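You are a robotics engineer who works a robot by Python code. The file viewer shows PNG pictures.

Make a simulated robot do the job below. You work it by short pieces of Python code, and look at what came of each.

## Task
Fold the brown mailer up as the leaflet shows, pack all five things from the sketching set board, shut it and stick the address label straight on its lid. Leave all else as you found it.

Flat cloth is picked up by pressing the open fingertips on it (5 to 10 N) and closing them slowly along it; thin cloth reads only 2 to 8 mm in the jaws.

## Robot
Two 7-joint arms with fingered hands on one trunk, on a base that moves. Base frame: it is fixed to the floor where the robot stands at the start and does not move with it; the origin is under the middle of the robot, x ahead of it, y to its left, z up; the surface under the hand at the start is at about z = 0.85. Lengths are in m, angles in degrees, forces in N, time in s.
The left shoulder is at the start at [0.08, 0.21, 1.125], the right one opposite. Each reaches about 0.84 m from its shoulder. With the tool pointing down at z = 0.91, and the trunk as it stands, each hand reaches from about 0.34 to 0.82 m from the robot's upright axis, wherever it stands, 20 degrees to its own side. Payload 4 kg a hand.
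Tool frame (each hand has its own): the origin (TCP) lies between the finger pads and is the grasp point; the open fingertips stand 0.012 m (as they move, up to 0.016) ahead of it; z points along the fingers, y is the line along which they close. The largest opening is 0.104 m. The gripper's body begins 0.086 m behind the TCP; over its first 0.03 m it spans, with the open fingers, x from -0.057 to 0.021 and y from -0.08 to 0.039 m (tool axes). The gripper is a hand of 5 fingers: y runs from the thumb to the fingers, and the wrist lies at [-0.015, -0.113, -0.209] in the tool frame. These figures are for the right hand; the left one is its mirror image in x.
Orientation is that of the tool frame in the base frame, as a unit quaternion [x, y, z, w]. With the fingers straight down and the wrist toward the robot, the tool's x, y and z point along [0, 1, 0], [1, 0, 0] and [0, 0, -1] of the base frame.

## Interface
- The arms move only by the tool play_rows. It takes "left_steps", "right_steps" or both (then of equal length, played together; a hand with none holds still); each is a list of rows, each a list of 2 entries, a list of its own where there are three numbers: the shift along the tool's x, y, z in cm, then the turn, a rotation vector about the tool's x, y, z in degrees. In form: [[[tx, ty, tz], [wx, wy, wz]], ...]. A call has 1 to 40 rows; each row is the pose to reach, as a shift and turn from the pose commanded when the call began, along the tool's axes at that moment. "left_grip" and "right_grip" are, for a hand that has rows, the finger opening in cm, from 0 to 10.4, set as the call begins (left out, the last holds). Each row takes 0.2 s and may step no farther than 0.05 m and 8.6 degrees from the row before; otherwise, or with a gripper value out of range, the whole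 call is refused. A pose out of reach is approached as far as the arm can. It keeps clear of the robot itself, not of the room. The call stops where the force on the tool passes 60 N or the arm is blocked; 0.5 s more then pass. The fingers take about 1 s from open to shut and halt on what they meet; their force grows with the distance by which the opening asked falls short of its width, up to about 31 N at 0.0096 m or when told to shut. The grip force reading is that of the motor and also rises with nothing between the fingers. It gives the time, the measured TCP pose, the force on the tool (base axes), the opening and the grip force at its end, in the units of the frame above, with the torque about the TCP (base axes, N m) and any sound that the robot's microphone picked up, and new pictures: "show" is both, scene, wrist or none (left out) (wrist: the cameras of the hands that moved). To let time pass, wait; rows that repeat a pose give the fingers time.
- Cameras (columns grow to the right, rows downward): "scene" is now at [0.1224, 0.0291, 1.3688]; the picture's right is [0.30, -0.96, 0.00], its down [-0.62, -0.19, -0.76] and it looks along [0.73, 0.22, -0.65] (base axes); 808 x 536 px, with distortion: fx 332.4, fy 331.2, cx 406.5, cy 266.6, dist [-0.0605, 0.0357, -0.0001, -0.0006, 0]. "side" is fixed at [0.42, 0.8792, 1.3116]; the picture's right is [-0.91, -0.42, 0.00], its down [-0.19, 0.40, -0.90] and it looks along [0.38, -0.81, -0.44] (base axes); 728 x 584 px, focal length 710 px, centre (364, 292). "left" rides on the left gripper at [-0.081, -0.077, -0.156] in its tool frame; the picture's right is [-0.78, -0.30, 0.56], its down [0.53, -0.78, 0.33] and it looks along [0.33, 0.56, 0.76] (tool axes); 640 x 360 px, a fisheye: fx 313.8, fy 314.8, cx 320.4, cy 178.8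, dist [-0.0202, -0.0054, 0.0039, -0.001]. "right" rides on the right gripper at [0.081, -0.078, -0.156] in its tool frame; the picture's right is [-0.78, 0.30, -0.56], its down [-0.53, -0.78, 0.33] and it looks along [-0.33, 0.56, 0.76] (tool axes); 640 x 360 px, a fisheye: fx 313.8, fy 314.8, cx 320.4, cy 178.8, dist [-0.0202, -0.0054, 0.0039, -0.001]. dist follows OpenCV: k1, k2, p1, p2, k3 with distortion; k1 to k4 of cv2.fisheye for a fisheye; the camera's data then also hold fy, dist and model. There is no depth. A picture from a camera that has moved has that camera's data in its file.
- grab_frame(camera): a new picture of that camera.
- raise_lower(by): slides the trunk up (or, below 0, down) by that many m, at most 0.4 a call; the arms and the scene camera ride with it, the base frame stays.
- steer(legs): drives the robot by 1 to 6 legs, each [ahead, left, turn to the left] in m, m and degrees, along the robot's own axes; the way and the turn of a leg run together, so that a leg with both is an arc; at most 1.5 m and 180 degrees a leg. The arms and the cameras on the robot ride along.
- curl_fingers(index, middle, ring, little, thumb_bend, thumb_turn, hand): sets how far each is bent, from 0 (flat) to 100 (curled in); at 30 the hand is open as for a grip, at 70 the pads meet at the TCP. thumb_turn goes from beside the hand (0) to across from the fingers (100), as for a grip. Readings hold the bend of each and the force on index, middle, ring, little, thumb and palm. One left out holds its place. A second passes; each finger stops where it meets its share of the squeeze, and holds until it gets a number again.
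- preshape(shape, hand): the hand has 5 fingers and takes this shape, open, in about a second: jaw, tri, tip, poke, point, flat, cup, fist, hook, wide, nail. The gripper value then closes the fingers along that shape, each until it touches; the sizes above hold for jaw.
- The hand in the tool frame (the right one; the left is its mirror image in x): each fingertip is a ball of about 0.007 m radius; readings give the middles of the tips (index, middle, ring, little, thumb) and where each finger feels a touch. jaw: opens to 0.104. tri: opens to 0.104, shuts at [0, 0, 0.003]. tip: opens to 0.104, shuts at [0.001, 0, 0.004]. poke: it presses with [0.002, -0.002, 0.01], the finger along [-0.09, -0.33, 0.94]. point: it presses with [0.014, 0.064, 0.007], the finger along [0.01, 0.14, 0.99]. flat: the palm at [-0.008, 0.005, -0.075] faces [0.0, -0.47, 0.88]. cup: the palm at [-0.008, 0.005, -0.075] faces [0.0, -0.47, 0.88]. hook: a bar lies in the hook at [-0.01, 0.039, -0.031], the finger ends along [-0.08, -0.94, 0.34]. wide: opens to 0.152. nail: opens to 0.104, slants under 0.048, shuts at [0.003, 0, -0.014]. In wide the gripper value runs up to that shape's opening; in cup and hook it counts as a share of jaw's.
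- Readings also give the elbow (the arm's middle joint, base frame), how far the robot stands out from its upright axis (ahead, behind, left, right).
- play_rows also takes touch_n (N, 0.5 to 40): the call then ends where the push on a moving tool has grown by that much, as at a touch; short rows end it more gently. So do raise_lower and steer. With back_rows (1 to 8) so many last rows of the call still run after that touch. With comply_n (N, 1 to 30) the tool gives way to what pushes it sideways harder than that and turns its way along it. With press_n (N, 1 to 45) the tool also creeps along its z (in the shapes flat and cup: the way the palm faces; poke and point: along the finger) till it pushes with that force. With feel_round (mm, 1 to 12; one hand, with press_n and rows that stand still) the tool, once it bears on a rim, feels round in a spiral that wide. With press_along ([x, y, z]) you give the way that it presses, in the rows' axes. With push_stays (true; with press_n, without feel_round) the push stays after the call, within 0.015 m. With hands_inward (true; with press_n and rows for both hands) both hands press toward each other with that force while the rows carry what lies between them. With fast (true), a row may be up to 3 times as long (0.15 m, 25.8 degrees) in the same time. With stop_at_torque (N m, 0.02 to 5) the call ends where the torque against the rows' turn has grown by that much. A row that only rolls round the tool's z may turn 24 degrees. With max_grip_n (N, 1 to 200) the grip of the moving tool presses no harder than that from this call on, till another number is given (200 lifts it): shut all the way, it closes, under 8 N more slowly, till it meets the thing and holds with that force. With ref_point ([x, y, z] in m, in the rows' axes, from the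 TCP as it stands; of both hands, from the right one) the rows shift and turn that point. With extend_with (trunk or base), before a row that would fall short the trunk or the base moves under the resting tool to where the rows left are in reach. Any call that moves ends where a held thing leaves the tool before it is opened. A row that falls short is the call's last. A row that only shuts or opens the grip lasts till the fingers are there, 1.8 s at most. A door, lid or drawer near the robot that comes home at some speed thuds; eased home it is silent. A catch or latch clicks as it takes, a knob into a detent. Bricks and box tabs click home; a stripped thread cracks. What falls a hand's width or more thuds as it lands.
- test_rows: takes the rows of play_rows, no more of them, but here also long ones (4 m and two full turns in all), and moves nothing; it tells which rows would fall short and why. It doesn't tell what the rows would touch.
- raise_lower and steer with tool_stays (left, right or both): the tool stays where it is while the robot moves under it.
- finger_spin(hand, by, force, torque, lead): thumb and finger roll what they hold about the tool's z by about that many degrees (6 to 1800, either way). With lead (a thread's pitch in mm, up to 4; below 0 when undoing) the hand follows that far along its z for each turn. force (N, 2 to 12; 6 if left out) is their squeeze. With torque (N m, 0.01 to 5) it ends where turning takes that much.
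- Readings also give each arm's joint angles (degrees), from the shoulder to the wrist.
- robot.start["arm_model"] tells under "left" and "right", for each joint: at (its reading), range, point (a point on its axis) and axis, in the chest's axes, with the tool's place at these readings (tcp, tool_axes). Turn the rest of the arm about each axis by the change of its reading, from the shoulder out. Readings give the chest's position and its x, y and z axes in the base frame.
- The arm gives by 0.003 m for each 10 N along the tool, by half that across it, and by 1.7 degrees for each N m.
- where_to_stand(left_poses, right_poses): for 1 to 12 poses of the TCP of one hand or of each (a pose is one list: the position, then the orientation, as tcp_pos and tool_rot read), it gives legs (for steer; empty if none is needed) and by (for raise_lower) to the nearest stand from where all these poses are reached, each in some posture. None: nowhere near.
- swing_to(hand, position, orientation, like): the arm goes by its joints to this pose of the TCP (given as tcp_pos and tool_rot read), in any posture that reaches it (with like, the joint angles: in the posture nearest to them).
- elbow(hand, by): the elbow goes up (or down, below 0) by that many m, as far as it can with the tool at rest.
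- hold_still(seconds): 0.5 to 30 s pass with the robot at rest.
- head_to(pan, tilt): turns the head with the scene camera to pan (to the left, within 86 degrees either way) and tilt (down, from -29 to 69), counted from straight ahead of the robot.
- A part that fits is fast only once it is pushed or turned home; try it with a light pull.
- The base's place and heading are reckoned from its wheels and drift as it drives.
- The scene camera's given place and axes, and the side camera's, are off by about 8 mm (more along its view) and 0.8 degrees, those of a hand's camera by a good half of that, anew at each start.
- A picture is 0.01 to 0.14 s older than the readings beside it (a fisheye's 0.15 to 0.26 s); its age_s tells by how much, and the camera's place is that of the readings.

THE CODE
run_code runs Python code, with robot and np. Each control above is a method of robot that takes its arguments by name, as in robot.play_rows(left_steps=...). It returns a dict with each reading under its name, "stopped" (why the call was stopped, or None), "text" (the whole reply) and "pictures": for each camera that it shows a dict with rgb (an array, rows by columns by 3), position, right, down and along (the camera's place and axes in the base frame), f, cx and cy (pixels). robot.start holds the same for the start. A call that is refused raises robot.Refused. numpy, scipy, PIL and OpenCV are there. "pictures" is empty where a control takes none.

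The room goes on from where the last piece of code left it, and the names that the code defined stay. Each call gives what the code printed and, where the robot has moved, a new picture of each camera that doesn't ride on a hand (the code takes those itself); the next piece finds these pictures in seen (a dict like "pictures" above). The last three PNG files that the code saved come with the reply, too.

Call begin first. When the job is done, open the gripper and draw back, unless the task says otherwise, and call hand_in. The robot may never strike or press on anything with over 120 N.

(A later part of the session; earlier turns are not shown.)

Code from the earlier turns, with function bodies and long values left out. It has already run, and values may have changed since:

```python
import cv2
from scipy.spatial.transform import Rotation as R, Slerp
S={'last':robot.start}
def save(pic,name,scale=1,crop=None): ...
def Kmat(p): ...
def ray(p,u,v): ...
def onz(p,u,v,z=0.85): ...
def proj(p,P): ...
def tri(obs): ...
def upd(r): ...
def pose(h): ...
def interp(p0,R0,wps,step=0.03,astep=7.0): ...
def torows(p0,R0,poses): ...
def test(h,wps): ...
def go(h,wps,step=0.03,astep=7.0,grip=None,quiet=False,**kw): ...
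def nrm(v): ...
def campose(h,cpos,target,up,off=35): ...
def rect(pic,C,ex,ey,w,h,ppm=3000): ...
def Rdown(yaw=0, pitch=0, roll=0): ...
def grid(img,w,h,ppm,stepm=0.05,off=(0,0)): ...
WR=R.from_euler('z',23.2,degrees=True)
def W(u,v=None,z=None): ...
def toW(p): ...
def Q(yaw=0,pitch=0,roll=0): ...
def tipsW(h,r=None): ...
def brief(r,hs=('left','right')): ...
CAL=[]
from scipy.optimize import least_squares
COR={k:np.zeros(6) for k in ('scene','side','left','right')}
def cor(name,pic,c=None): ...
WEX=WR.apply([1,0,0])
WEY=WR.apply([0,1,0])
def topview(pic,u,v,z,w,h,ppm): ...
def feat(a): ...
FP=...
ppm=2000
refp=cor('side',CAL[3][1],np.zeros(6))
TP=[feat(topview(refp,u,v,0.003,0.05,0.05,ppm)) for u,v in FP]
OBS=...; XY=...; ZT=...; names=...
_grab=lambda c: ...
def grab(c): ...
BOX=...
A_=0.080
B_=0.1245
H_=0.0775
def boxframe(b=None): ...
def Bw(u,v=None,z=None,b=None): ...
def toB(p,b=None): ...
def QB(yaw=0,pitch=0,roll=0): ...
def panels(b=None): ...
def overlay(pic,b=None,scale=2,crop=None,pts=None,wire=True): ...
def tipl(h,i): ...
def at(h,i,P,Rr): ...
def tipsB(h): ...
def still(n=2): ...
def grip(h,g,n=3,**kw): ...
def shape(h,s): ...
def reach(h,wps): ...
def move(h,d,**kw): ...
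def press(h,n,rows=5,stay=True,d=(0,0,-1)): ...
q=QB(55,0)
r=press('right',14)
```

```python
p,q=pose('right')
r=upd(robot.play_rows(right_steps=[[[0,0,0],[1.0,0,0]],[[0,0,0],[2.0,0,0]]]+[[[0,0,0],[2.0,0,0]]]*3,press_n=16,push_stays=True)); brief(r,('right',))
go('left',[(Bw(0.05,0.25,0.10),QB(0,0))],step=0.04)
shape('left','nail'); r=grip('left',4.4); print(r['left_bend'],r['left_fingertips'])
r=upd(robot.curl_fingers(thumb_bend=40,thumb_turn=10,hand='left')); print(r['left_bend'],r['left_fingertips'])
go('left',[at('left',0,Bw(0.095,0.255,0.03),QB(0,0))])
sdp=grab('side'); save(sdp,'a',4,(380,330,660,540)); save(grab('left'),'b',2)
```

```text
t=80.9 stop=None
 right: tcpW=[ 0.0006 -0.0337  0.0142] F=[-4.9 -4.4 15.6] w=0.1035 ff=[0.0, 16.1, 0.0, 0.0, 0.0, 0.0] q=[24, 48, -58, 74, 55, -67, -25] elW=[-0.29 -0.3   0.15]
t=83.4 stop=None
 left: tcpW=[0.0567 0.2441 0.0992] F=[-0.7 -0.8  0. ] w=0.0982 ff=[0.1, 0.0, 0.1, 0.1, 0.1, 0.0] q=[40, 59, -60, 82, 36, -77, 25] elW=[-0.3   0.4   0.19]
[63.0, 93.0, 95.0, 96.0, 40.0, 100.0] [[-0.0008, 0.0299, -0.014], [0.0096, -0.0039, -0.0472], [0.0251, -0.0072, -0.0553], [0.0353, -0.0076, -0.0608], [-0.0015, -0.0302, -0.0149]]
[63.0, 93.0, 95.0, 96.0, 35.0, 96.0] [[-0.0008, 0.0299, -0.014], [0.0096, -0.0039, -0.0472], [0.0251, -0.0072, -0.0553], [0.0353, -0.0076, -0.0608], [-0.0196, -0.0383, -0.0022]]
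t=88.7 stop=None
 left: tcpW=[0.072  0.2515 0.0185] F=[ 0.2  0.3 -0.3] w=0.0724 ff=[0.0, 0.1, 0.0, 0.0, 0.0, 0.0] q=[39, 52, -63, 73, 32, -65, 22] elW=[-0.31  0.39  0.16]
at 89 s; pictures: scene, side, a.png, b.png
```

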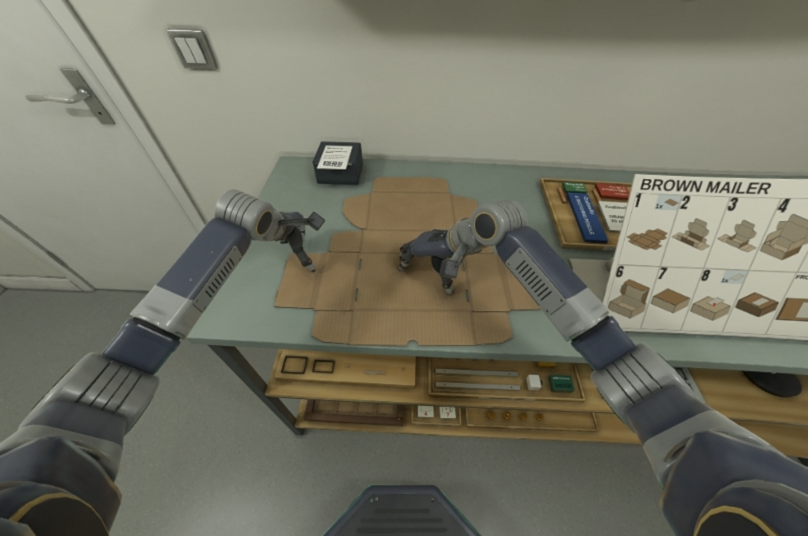

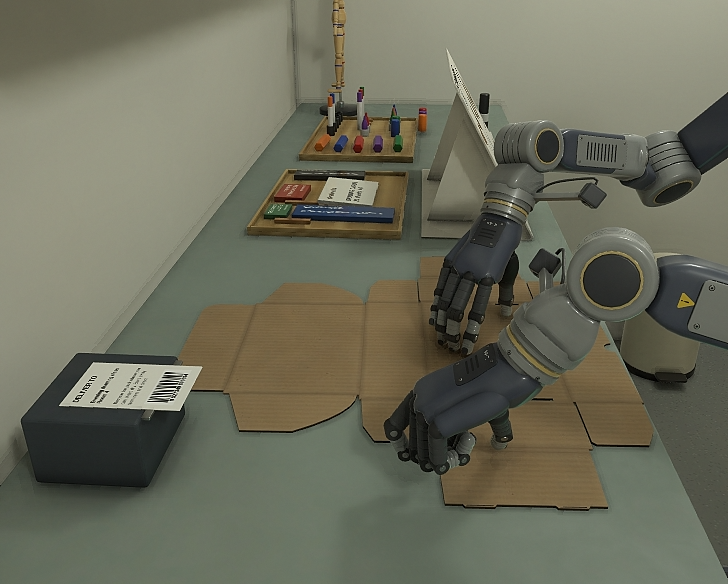

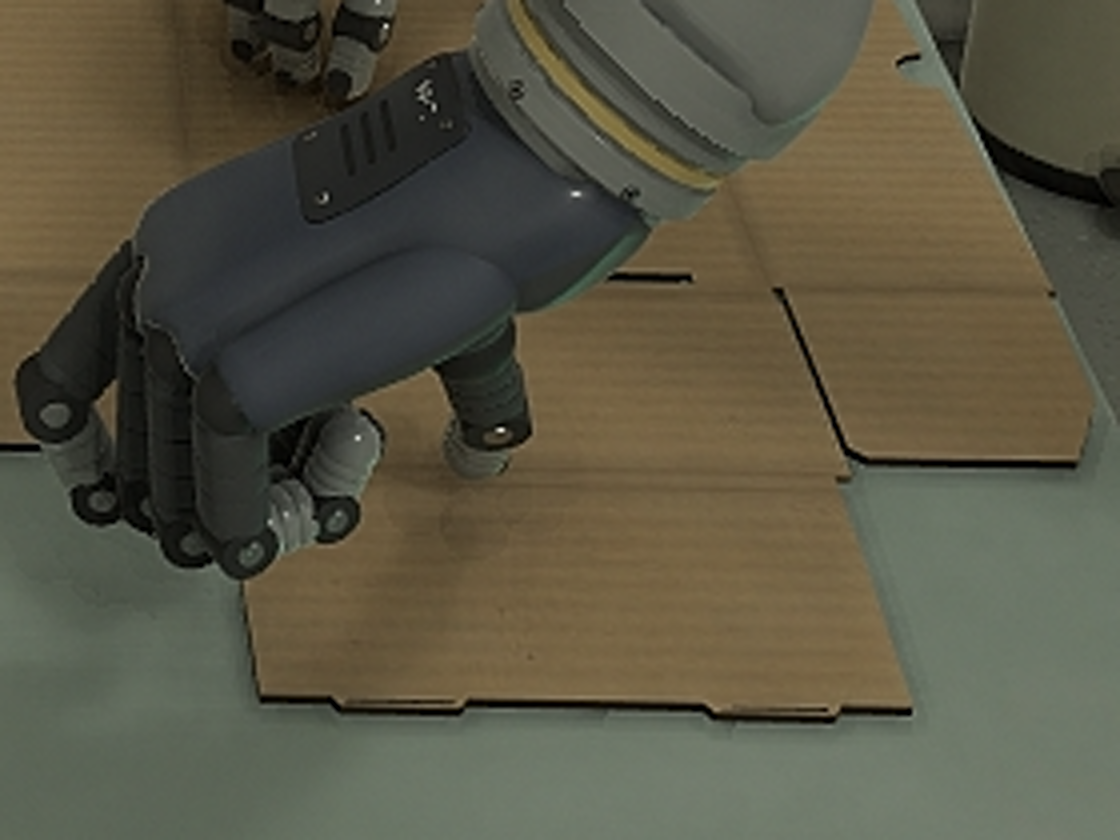

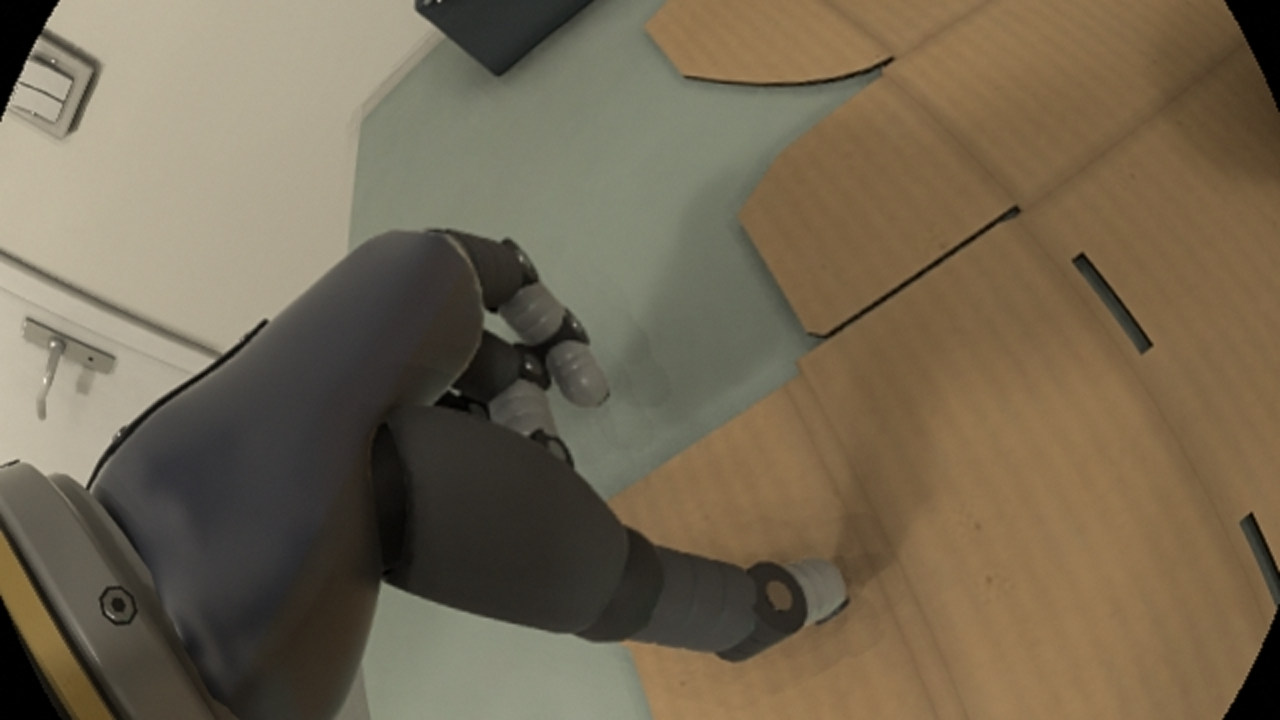

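```python
print(S['last']['left_bend'],S['last']['left_fingertips'])
move('left',[0,0,0.05])
r=upd(robot.play_rows(right_steps=[[[0,0,0],[-1.0*k,0,0]] for k in range(1,5)]+[[[0,0,0],[-4.0,0,0]]]*3,press_n=16,push_stays=True)); brief(r,('right',))
for tb,tt in ((40,0),(80,0),(10,0),(100,58),(78,14),(33,9)):
    r=upd(robot.curl_fingers(thumb_bend=tb,thumb_turn=tt,hand='left')); r=upd(robot.hold_still(seconds=0.5)); print(tb,tt,r['left_bend'],r['left_fingertips'][4],r['left_fingertips'][0])
```

```text
[63.0, 93.0, 95.0, 96.0, 33.0, 79.0] [[-0.0008, 0.0299, -0.014], [0.0096, -0.0039, -0.0472], [0.0251, -0.0072, -0.0553], [0.0353, -0.0076, -0.0608], [-0.0409, -0.0483, -0.0027]]
t=89.6 stop=None
 left: tcpW=[0.0727 0.2517 0.069 ] F=[ 0.5 -1.  -0.1] w=0.0821 ff=[0.0, 0.0, 0.0, 0.0, 0.0, 0.0] q=[39, 57, -60, 76, 35, -72, 22] elW=[-0.3   0.39  0.18]
t=91.5 stop=None
 right: tcpW=[ 0.0024 -0.0327  0.0121] F=[-2.4  0.6 15.9] w=0.099 ff=[0.0, 6.5, 0.0, 0.1, 9.7, 0.1] q=[25, 47, -58, 75, 55, -66, -26] elW=[-0.3  -0.3   0.14]
40 0 [63.0, 93.0, 95.0, 96.0, 37.0, 9.0] [-0.1056, -0.0168, -0.0753] [-0.0008, 0.0299, -0.014]
80 0 [63.0, 93.0, 95.0, 96.0, 80.0, 7.0] [-0.076, 0.029, -0.0544] [-0.0008, 0.0299, -0.014]
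10 0 [63.0, 93.0, 95.0, 96.0, 0.0, 2.0] [-0.1082, -0.0428, -0.0879] [-0.0008, 0.0299, -0.014]
100 58 [63.0, 93.0, 95.0, 96.0, 100.0, 72.0] [-0.0293, 0.0349, -0.0335] [-0.0008, 0.0299, -0.014]
78 14 [63.0, 93.0, 95.0, 96.0, 85.0, 64.0] [-0.0505, 0.0079, -0.0134] [-0.0008, 0.0299, -0.014]
33 9 [63.0, 93.0, 95.0, 96.0, 32.0, 11.0] [-0.1042, -0.0328, -0.0635] [-0.0008, 0.0299, -0.014]
at 103 s; pictures: scene, side
```

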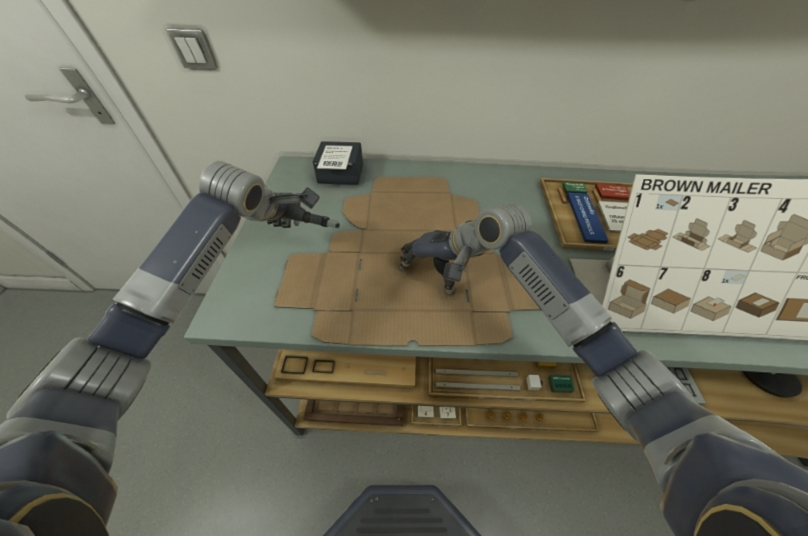

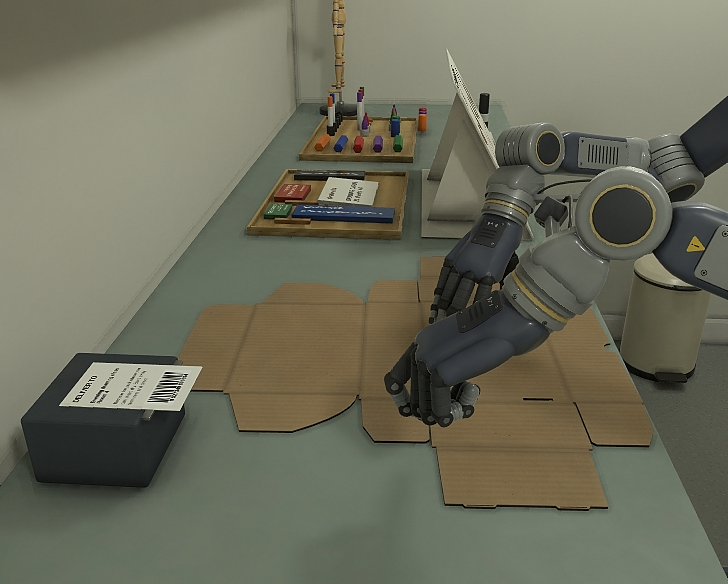

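```python
def FW(h,r=None):
    r=r or S['last']; return np.round(WR.inv().apply(r.get(h+'_mean force',r[h+'_ft_force'])),2)
def slide(h,d,n,pn,hold=2,stay=False,pd=(0,0,-1),**kw):
    p,q=pose(h); dl=q.inv().apply(WR.apply(d))*100
    rows=[[(dl*k/n).tolist(),[0,0,0]] for k in range(1,n+1)]; rows+=[rows[-1]]*hold
    return upd(robot.play_rows(**{h+'_steps':rows},press_n=pn,push_stays=stay,press_along=q.inv().apply(WR.apply(pd)).tolist(),**kw))
go('left',[at('left',0,Bw(0.090,0.25,0.02),QB(0,0))])
r=move('left',[0,0,-0.02],step=0.003,touch_n=1.5); print(tipsB('left')[0], tipsW('left')[0])
r=press('left',3,stay=False); print(tipsW('left')[0],FW('left'),r.get('left_touch'))
ims=[]
for k in range(6):
    r=slide('left',[-0.003,0,0],2,3,hold=3); print(k,tipsB('left')[0],FW('left'),r['left_finger forces'],r.get('left_touch'),r['stopped'])
    ims.append(grab('left')['rgb'][120:280,200:440])
    if abs(FW('left')[0])>6: break
while len(ims)<6: ims.append(ims[-1]*0)
save(np.vstack([np.hstack(ims[:3]),np.hstack(ims[3:])]),'a',2)
```

```text
t=106.2 stop=None
 left: tcpW=[0.0653 0.2443 0.0065] F=[ 0.2 -0.1  0.1] w=0.1159 ff=[0.1, 0.1, 0.0, 0.0, 0.0, 0.1] q=[40, 50, -64, 74, 30, -64, 23] elW=[-0.32  0.39  0.16]
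t=108.2 stop=stopped in row 7 (left hand): the force on the tool changed by as much as was asked; the commanded pose now lies on the row's line, as far along as the tool got
 left: tcpW=[ 0.0646  0.2449 -0.0063] F=[-0.   0.2 -0.2] w=0.116 ff=[0.5, 0.0, 0.0, 0.0, 0.0, 0.1] q=[40, 49, -64, 73, 29, -62, 23] elW=[-0.32  0.38  0.15]
[0.0885 0.2489 0.0062] [0.0945 0.2436 0.0077]
[0.0951 0.2429 0.0085] [ 0.17 -0.21  2.13] [[-0.0054, 0.0252, -0.007], None, None, None, None]
0 [0.0857 0.2499 0.0061] [0.95 0.07 3.54] [2.8, 0.1, 0.1, 0.0, 0.0, 0.1] [[-0.0053, 0.025, -0.0067], None, None, None, None] None
1 [0.0816 0.2503 0.0048] [ 0.91 -0.12  2.82] [2.9, 0.1, 0.0, 0.0, 0.0, 0.0] [[-0.005, 0.0257, -0.0063], None, None, None, None] None
2 [0.0787 0.2504 0.0046] [ 0.82 -0.01  2.3 ] [2.8, 0.0, 0.0, 0.0, 0.0, 0.0] [[-0.0051, 0.026, -0.0075], None, None, None, None] None
3 [0.0794 0.2495 0.005 ] [ 2.54 -0.23  3.44] [3.5, 0.0, 0.1, 0.0, 0.1, 0.1] [[-0.0029, 0.0272, -0.0079], None, None, None, None] None
4 [0.0756 0.2492 0.0065] [ 3.47 -0.24  3.37] [5.0, 0.0, 0.0, 0.1, 0.0, 0.0] [[-0.0005, 0.0284, -0.0089], None, None, None, None] None
5 [0.0757 0.2489 0.0083] [4.3  0.36 3.96] [6.1, 0.1, 0.1, 0.0, 0.1, 0.1] [[0.0001, 0.0286, -0.0083], None, None, None, None] None
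at 119 s; pictures: scene, side, a.png
```

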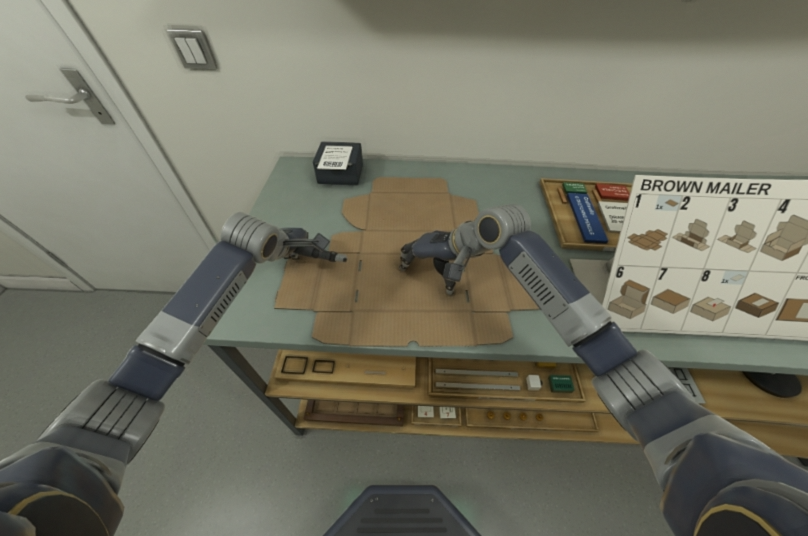

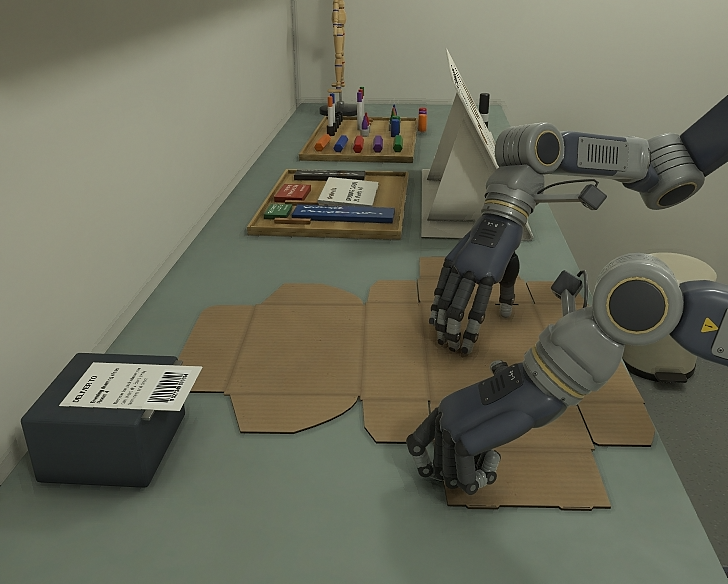

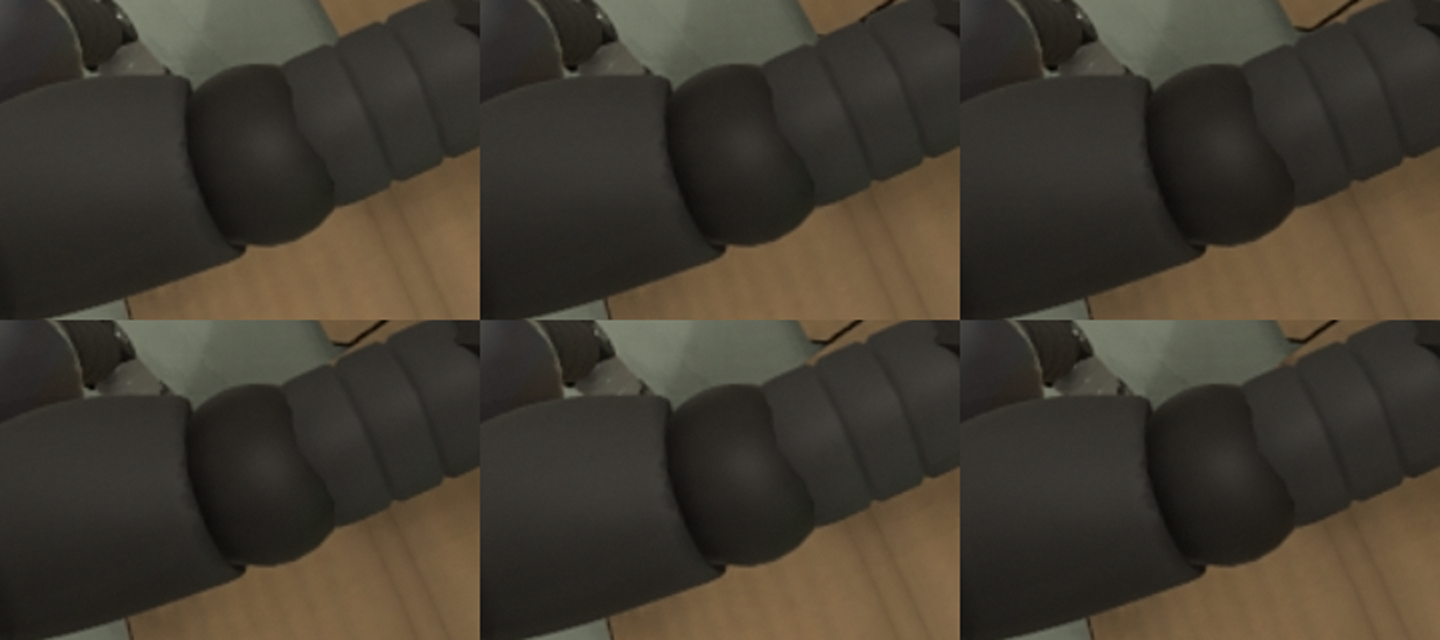

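```python
move('left',[0.01,0,0.06])
r=shape('left','poke'); r=upd(robot.hold_still(seconds=1.5)); print(r['left_bend'],r['left_fingertips'])
def fitflat(pics,sel=None):
    # fit blank pose from template features of the flat blank
    A=[];Bp=[]
    o0,R0=np.array([0.0017,-0.0037,0]),R.from_euler('z',-1.0,degrees=True)
    for pc in pics:
        for fi,(u,v) in enumerate(XY):
            if sel is not None and fi not in sel: continue
            b=R0.inv().apply(np.array([u,v,0])-o0); Pw=Bw(b[0],b[1],0.0015)
            if (Pw-pc['position'])@pc['along']<0.05: continue
            dy=np.radians(BOX['yaw']+1.0); ex=WR.apply([np.cos(dy),np.sin(dy),0]); ey=WR.apply([-np.sin(dy),np.cos(dy),0])
            m=0.015; im=feat(rect(pc,Pw,-ey,ex,0.05+2*m,0.05+2*m,2000))
            res=cv2.matchTemplate(im,TP[fi],cv2.TM_CCOEFF_NORMED); _,mx,_,(j,i)=cv2.minMaxLoc(res)
            if mx<0.72 or i in(0,res.shape[0]-1) or j in (0,res.shape[1]-1): continue
            A.append(b[:2]); Bp.append(toW(Pw-ex*(i/2000-m)-ey*(j/2000-m))[:2])
    A=np.array(A);Bp=np.array(Bp)
    f=lambda x:((A@np.array([[np.cos(x[2]),np.sin(x[2])],[-np.sin(x[2]),np.cos(x[2])]])+x[:2]-Bp)/0.001).ravel()
    so=least_squares(f,[BOX['u'],BOX['v'],np.radians(BOX['yaw'])],loss='cauchy',x_scale=0.01)
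    BOX['u'],BOX['v'],BOX['yaw']=so.x[0],so.x[1],np.degrees(so.x[2])
    print('fit',len(A),'pts',np.round([BOX['u'],BOX['v'],BOX['yaw']],4),'med mm',np.median(np.abs(f(so.x))))
go('left',[at('left',0,Bw(0.0,0.305,0.05),QB(0,19))])
fitflat([grab('side'),grab('scene')])
go('left',[at('left',0,Bw(0.0,0.299,0.018),QB(0,19))])
r=move('left',[0,0,-0.02],step=0.003,touch_n=1.5); print(tipsB('left')[0], tipsW('left')[0])
r=press('left',2,stay=False); print(tipsW('left')[0],FW('left'),r.get('left_touch'))
r=move('left',[0,0,0.0005])
r=press('left',6,rows=10,stay=False,d=(0,-1,0)); print(tipsB('left')[0],FW('left'),r.get('left_touch'))
save(grab('side'),'a',4,(380,380,660,584))
```

```text
t=122.4 stop=None
 left: tcpW=[0.0574 0.2469 0.0531] F=[0.5 1.3 0.1] w=0.1166 ff=[0.0, 0.1, 0.1, 0.0, 0.0, 0.0] q=[40, 52, -61, 80, 31, -72, 23] elW=[-0.31  0.39  0.16]
[71.0, 93.0, 95.0, 96.0, 100.0, 100.0] [[-0.0028, -0.0028, 0.0018], [0.0089, -0.0042, -0.0464], [0.025, -0.0069, -0.0547], [0.0372, -0.0088, -0.0615], [-0.0054, -0.0032, -0.0409]]
t=126.9 stop=None
 left: tcpW=[0.0105 0.3034 0.0546] F=[ 1.3  0.4 -0.1] w=0.0 ff=[0.0, 0.0, 0.0, 0.0, 0.1, 0.0] q=[68, 33, -69, 100, 23, -54, 11] elW=[-0.44  0.38  0.1 ]
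fit 42 pts [ 0.0012 -0.0031 -0.4477] med mm 0.3856179047803804
t=129.1 stop=None
 left: tcpW=[0.0052 0.2993 0.0212] F=[-0.1  0.3  0.4] w=0.0 ff=[0.1, 0.0, 0.0, 0.0, 0.0, 0.1] q=[71, 27, -72, 98, 20, -50, 8] elW=[-0.45  0.36  0.09]
t=130.9 stop=stopped in row 6 (left hand): the force on the tool changed by as much as was asked; the commanded pose now lies on the row's line, as far along as the tool got
 left: tcpW=[0.0047 0.2986 0.0092] F=[0.  0.1 1. ] w=0.0 ff=[1.3, 0.0, 0.0, 0.0, 0.0, 0.0] q=[72, 26, -73, 96, 20, -47, 8] elW=[-0.46  0.36  0.09]
[-0.0009  0.2989  0.0051] [0.0026 0.2958 0.0066]
[0.0056 0.2968 0.0068] [-0.39 -0.35  1.51] [[-0.0044, 0.0024, 0.0096], None, None, None, None]
t=133.2 stop=None
 left: tcpW=[0.0059 0.3007 0.0079] F=[-1.  -0.5  1.4] w=0.0 ff=[1.0, 0.0, 0.0, 0.0, 0.1, 0.0] q=[72, 26, -74, 96, 20, -47, 8] elW=[-0.46  0.36  0.08]
[0.0058 0.2881 0.0052] [-0.13  2.12  1.2 ] [[-0.0055, 0.0024, 0.0067], None, None, None, None]
at 136 s; pictures: scene, side, a.png
```

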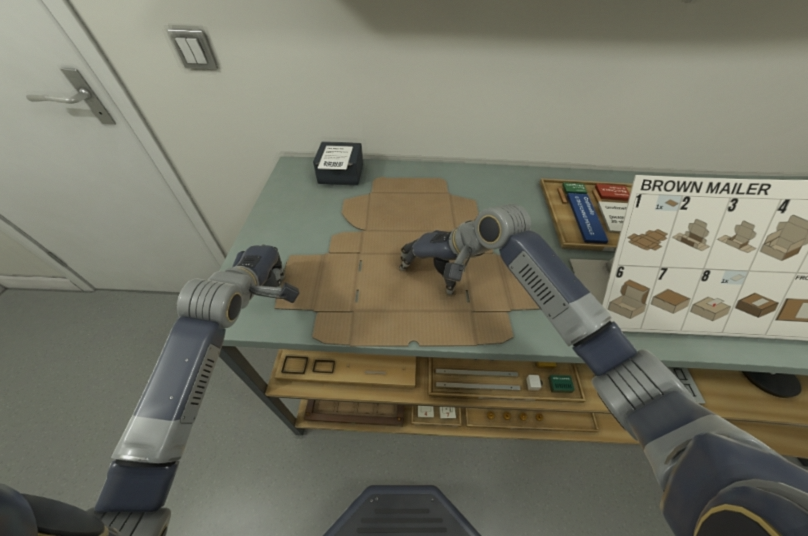

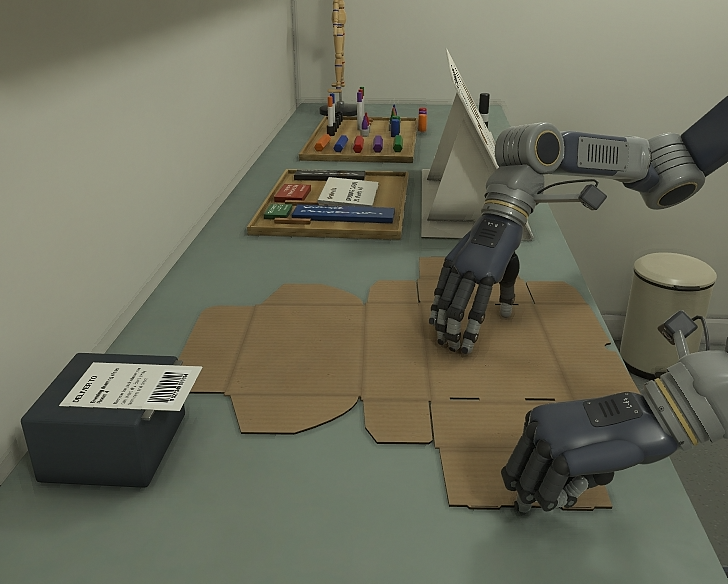

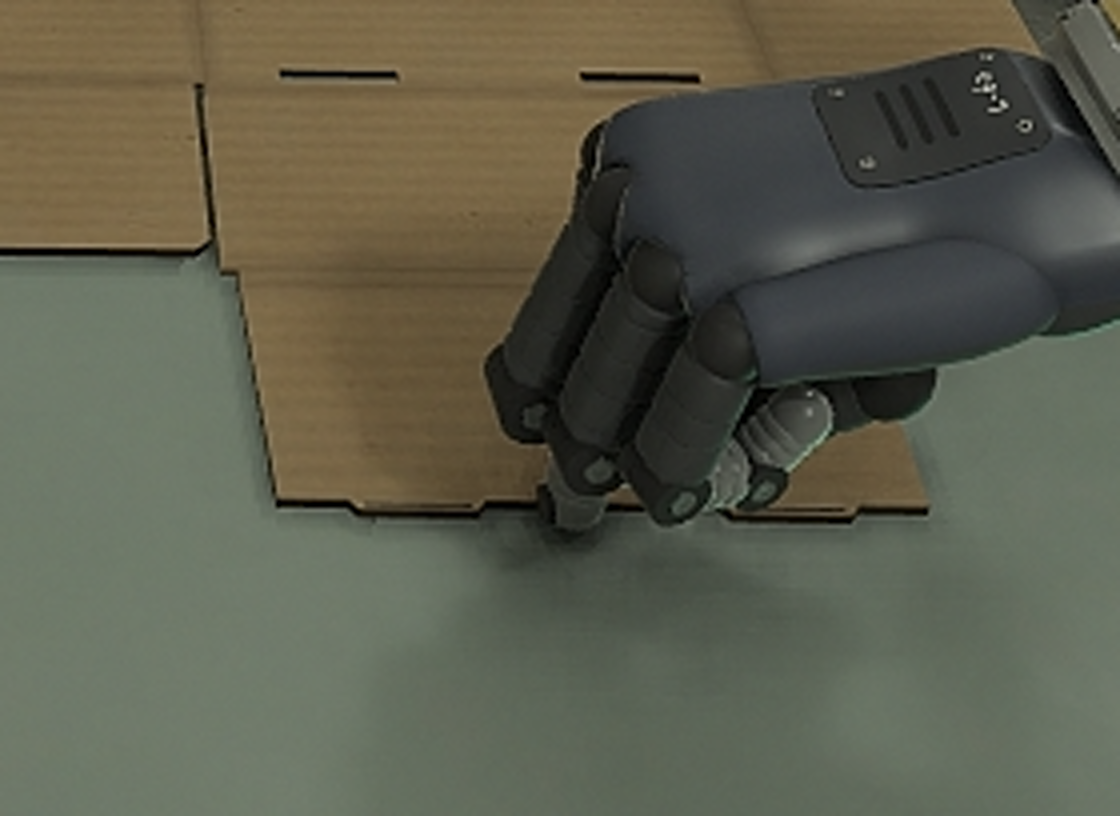

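```python
r=press('left',6,rows=8,stay=False,d=(0,-1,0)); print(tipsB('left')[0],FW('left'),r.get('left_touch')); print(r['text'].split('\n')[:12])
r=slide('left',[0,0,0.006],6,6,hold=2,pd=(0,-1,0)); print(tipsB('left')[0],FW('left'),r.get('left_touch'),r['stopped'])
save(grab('side'),'a',4,(380,380,660,584))
```

```text
[0.0055 0.2869 0.005 ] [0.63 5.99 2.59] [[-0.0059, 0.0023, 0.0076], None, None, None, None]
['time_s: 139.5', 'left_tcp_pos: [0.5001, 0.3727, 0.8589]', 'left_tool_rot: [0.544, 0.822, 0.139, 0.092]', 'left_ft_force: [-2.5, 5.9, 2.8]', 'left_mean force: [-1.78, 5.75, 2.59]', 'left_ft_torque: [0.02, 0.01, 0.04]', 'left_grip_width: 0.0', 'left_finger_force: 0.0', 'left_shape: poke', 'left_bend: [69.0, 93.0, 95.0, 96.0, 100.0, 100.0]', 'left_finger forces: [5.9, 0.1, 0.0, 0.1, 0.0, 0.0]', 'left_fingertips: [[-0.0021, 0.0029, 0.0035], [0.0089, -0.0042, -0.0464], [0.025, -0.0069, -0.0547], [0.0372, -0.0088, -0.0615], [-0.0072, -0.0024, -0.0407]]']
[0.0061 0.2862 0.0106] [0.48 5.7  0.04] [[-0.0036, 0.0046, 0.0101], None, None, None, None] None
at 142 s; pictures: scene, side, a.png
```

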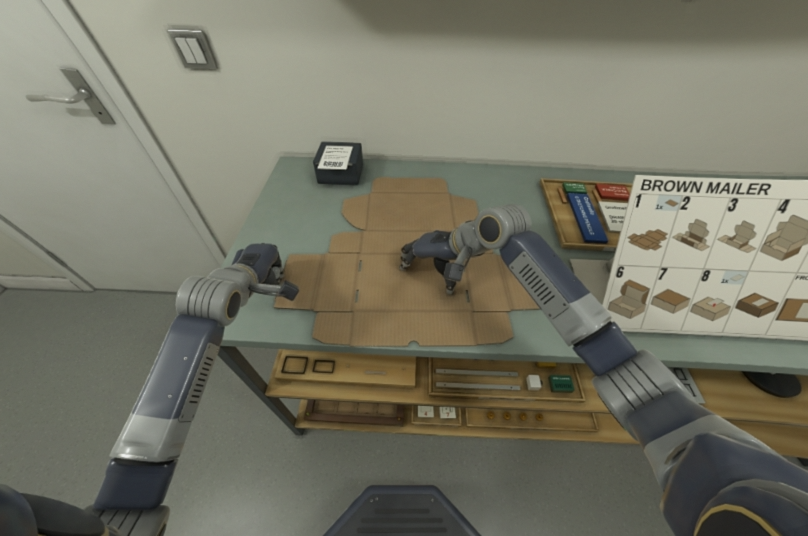

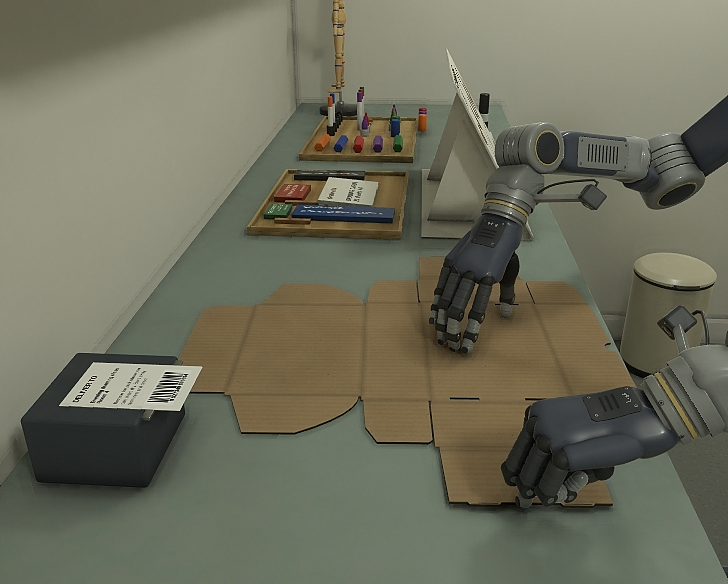

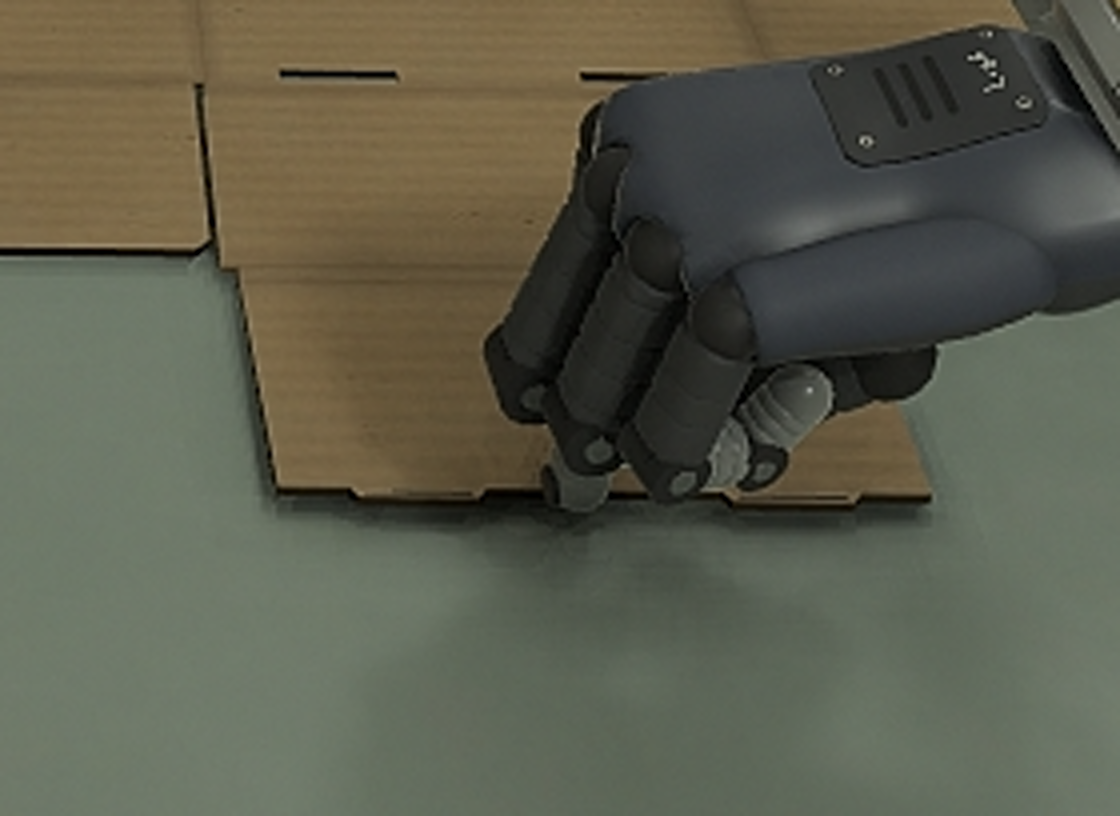

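```python
def pgo(h,wps,pn,pd,step=0.003,astep=3,hold=2,stay=False,**kw):
    p0,R0=pose(h); ps=interp(p0,R0,wps,step,astep); rows=torows(p0,R0,ps); rows+=[rows[-1]]*hold
    return upd(robot.play_rows(**{h+'_steps':rows},press_n=pn,push_stays=stay,press_along=R0.inv().apply(WR.apply(pd)).tolist(),**kw))
def tipP(h,i=0): return W(tipsW(h)[i])
P=tipP('left'); 
wps=[at('left',0,P+WR.apply([0,-0.003*s*s,0.028*s]),QB(0,19,-25*s)) for s in np.linspace(0,1,11)[1:]]
r=pgo('left',wps,5,(0,-1,0),step=0.01,astep=5,hold=2); print(tipsB('left')[0],FW('left'),r.get('left_touch'),r['stopped']); brief(r)
save(grab('side'),'a',4,(380,380,660,584)); save(grab('scene'),'b',5,(230,200,430,360))
```

```text
[0.0066 0.2832 0.0377] [0.2  4.59 0.2 ] [[-0.0045, 0.0058, 0.0101], None, None, None, None] None
t=146.2 stop=None
 left: tcpW=[0.0062 0.283  0.0405] F=[-0.1  4.5  0.6] w=0.0 ff=[4.5, 0.0, 0.0, 0.2, 0.1, 0.0] q=[73, 29, -67, 94, 48, -48, 6] elW=[-0.46  0.37  0.09]
 right: tcpW=[ 0.0015 -0.034   0.0116] F=[-1.3 -2.3 15.5] w=0.094 ff=[0.1, 5.9, 0.0, 0.1, 9.8, 0.1] q=[25, 47, -57, 75, 55, -66, -26] elW=[-0.3  -0.3   0.14]
at 147 s; pictures: scene, side, a.png, b.png
```

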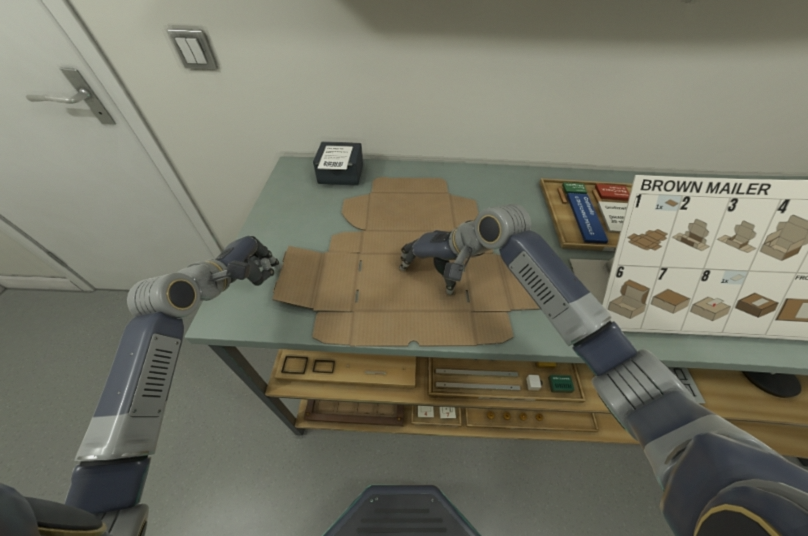

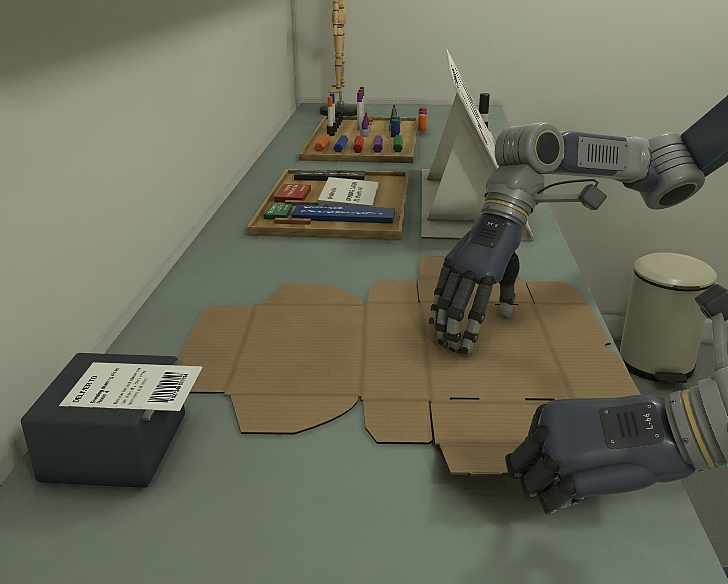

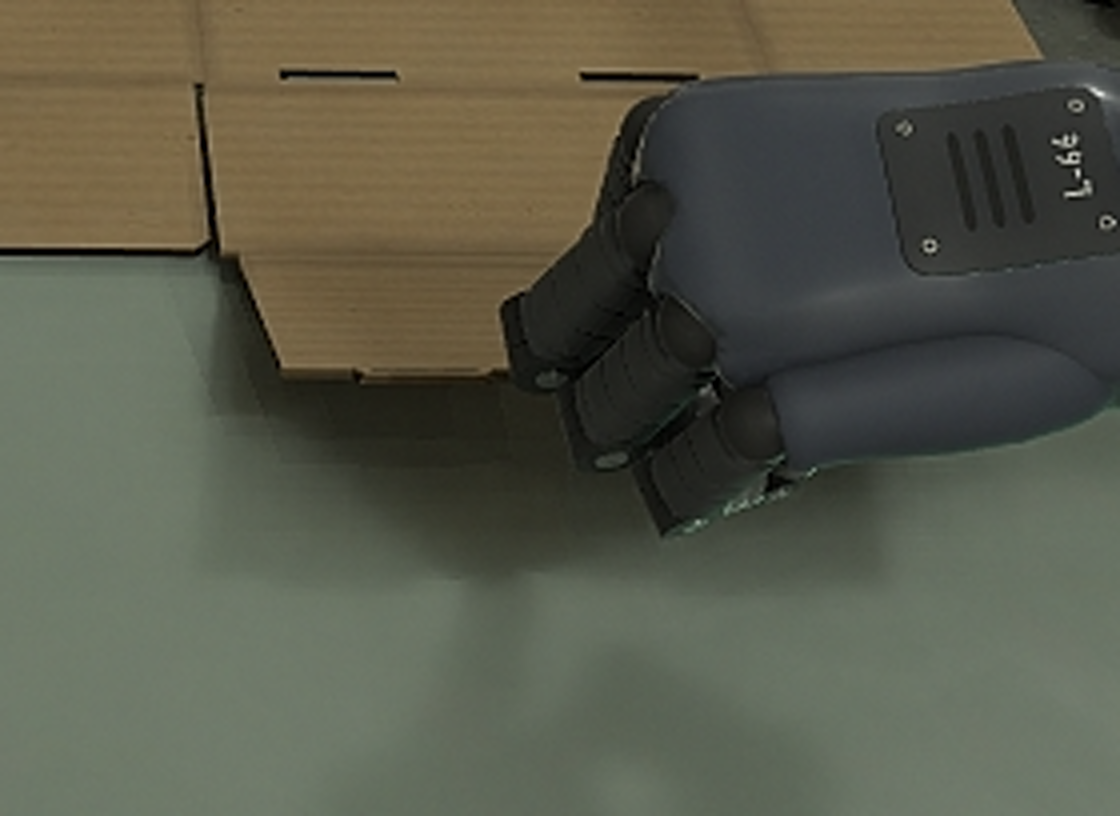

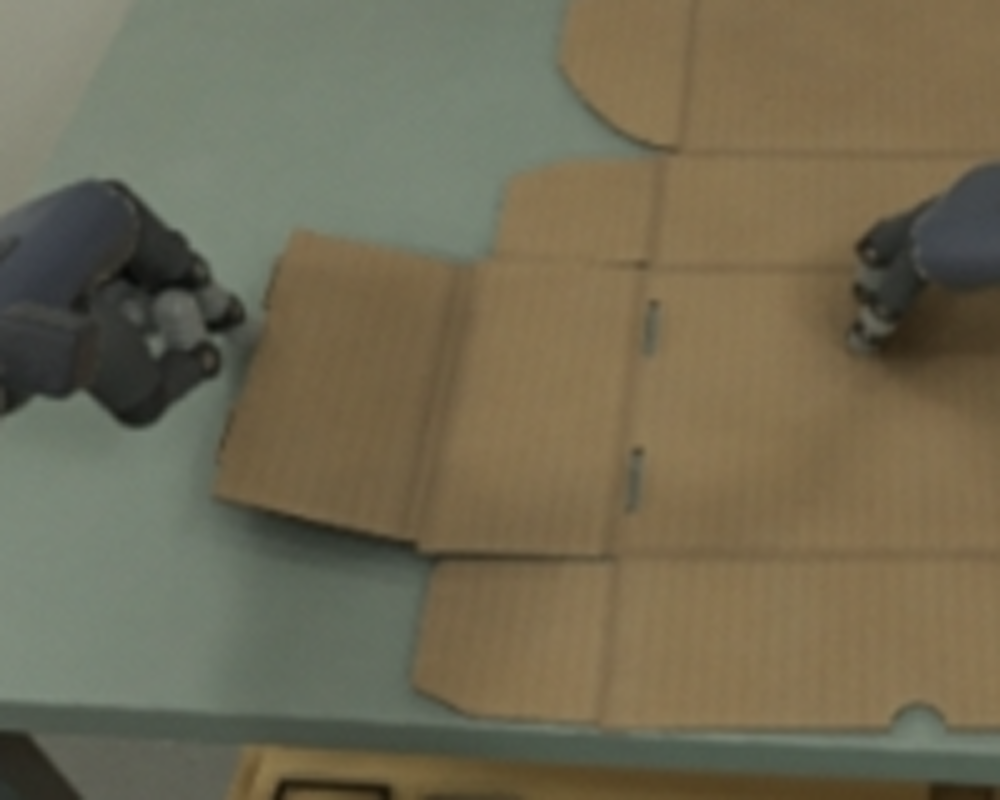

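```python
s1=grab('side')
go('left',[(pose('left')[0]+WR.apply([0,0.02,0.0]),pose('left')[1]),(W(-0.06,0.34,0.12),QB(0,19,0))],step=0.02)
upd(robot.hold_still(seconds=1.5))
s2=grab('side')
def fit_ang(obs,keys,b=None):
    # obs: (pic, panel, vertex index, u, v)
    b=b if b is not None else BOX
    def f(x):
        bb=dict(b); bb.update(zip(keys,x)); P=panels(bb)
        return np.concatenate([proj(pic,P[n][i])[0]-[u,v] for pic,n,i,u,v in obs]+[(np.array(x)-[b[k] for k in keys])*1e-3])
    so=least_squares(f,[b[k] for k in keys],x_scale=[0.001 if k in 'uvz' else 1 for k in keys])
    b.update(zip(keys,so.x)); print({k:round(b[k],4) for k in keys},'res',np.round(so.fun[:2*len(obs)],1))
save(overlay(s2,scale=4,crop=(380,380,660,584)),'a')
```

```text
t=151.2 stop=None
 left: tcpW=[-0.0609  0.3363  0.121 ] F=[-0.   0.4  0.2] w=0.0 ff=[0.0, 0.1, 0.1, 0.1, 0.0, 0.0] q=[83, 34, -69, 116, 34, -67, 6] elW=[-0.48  0.39  0.1 ]
at 153 s; pictures: scene, side, a.png
```

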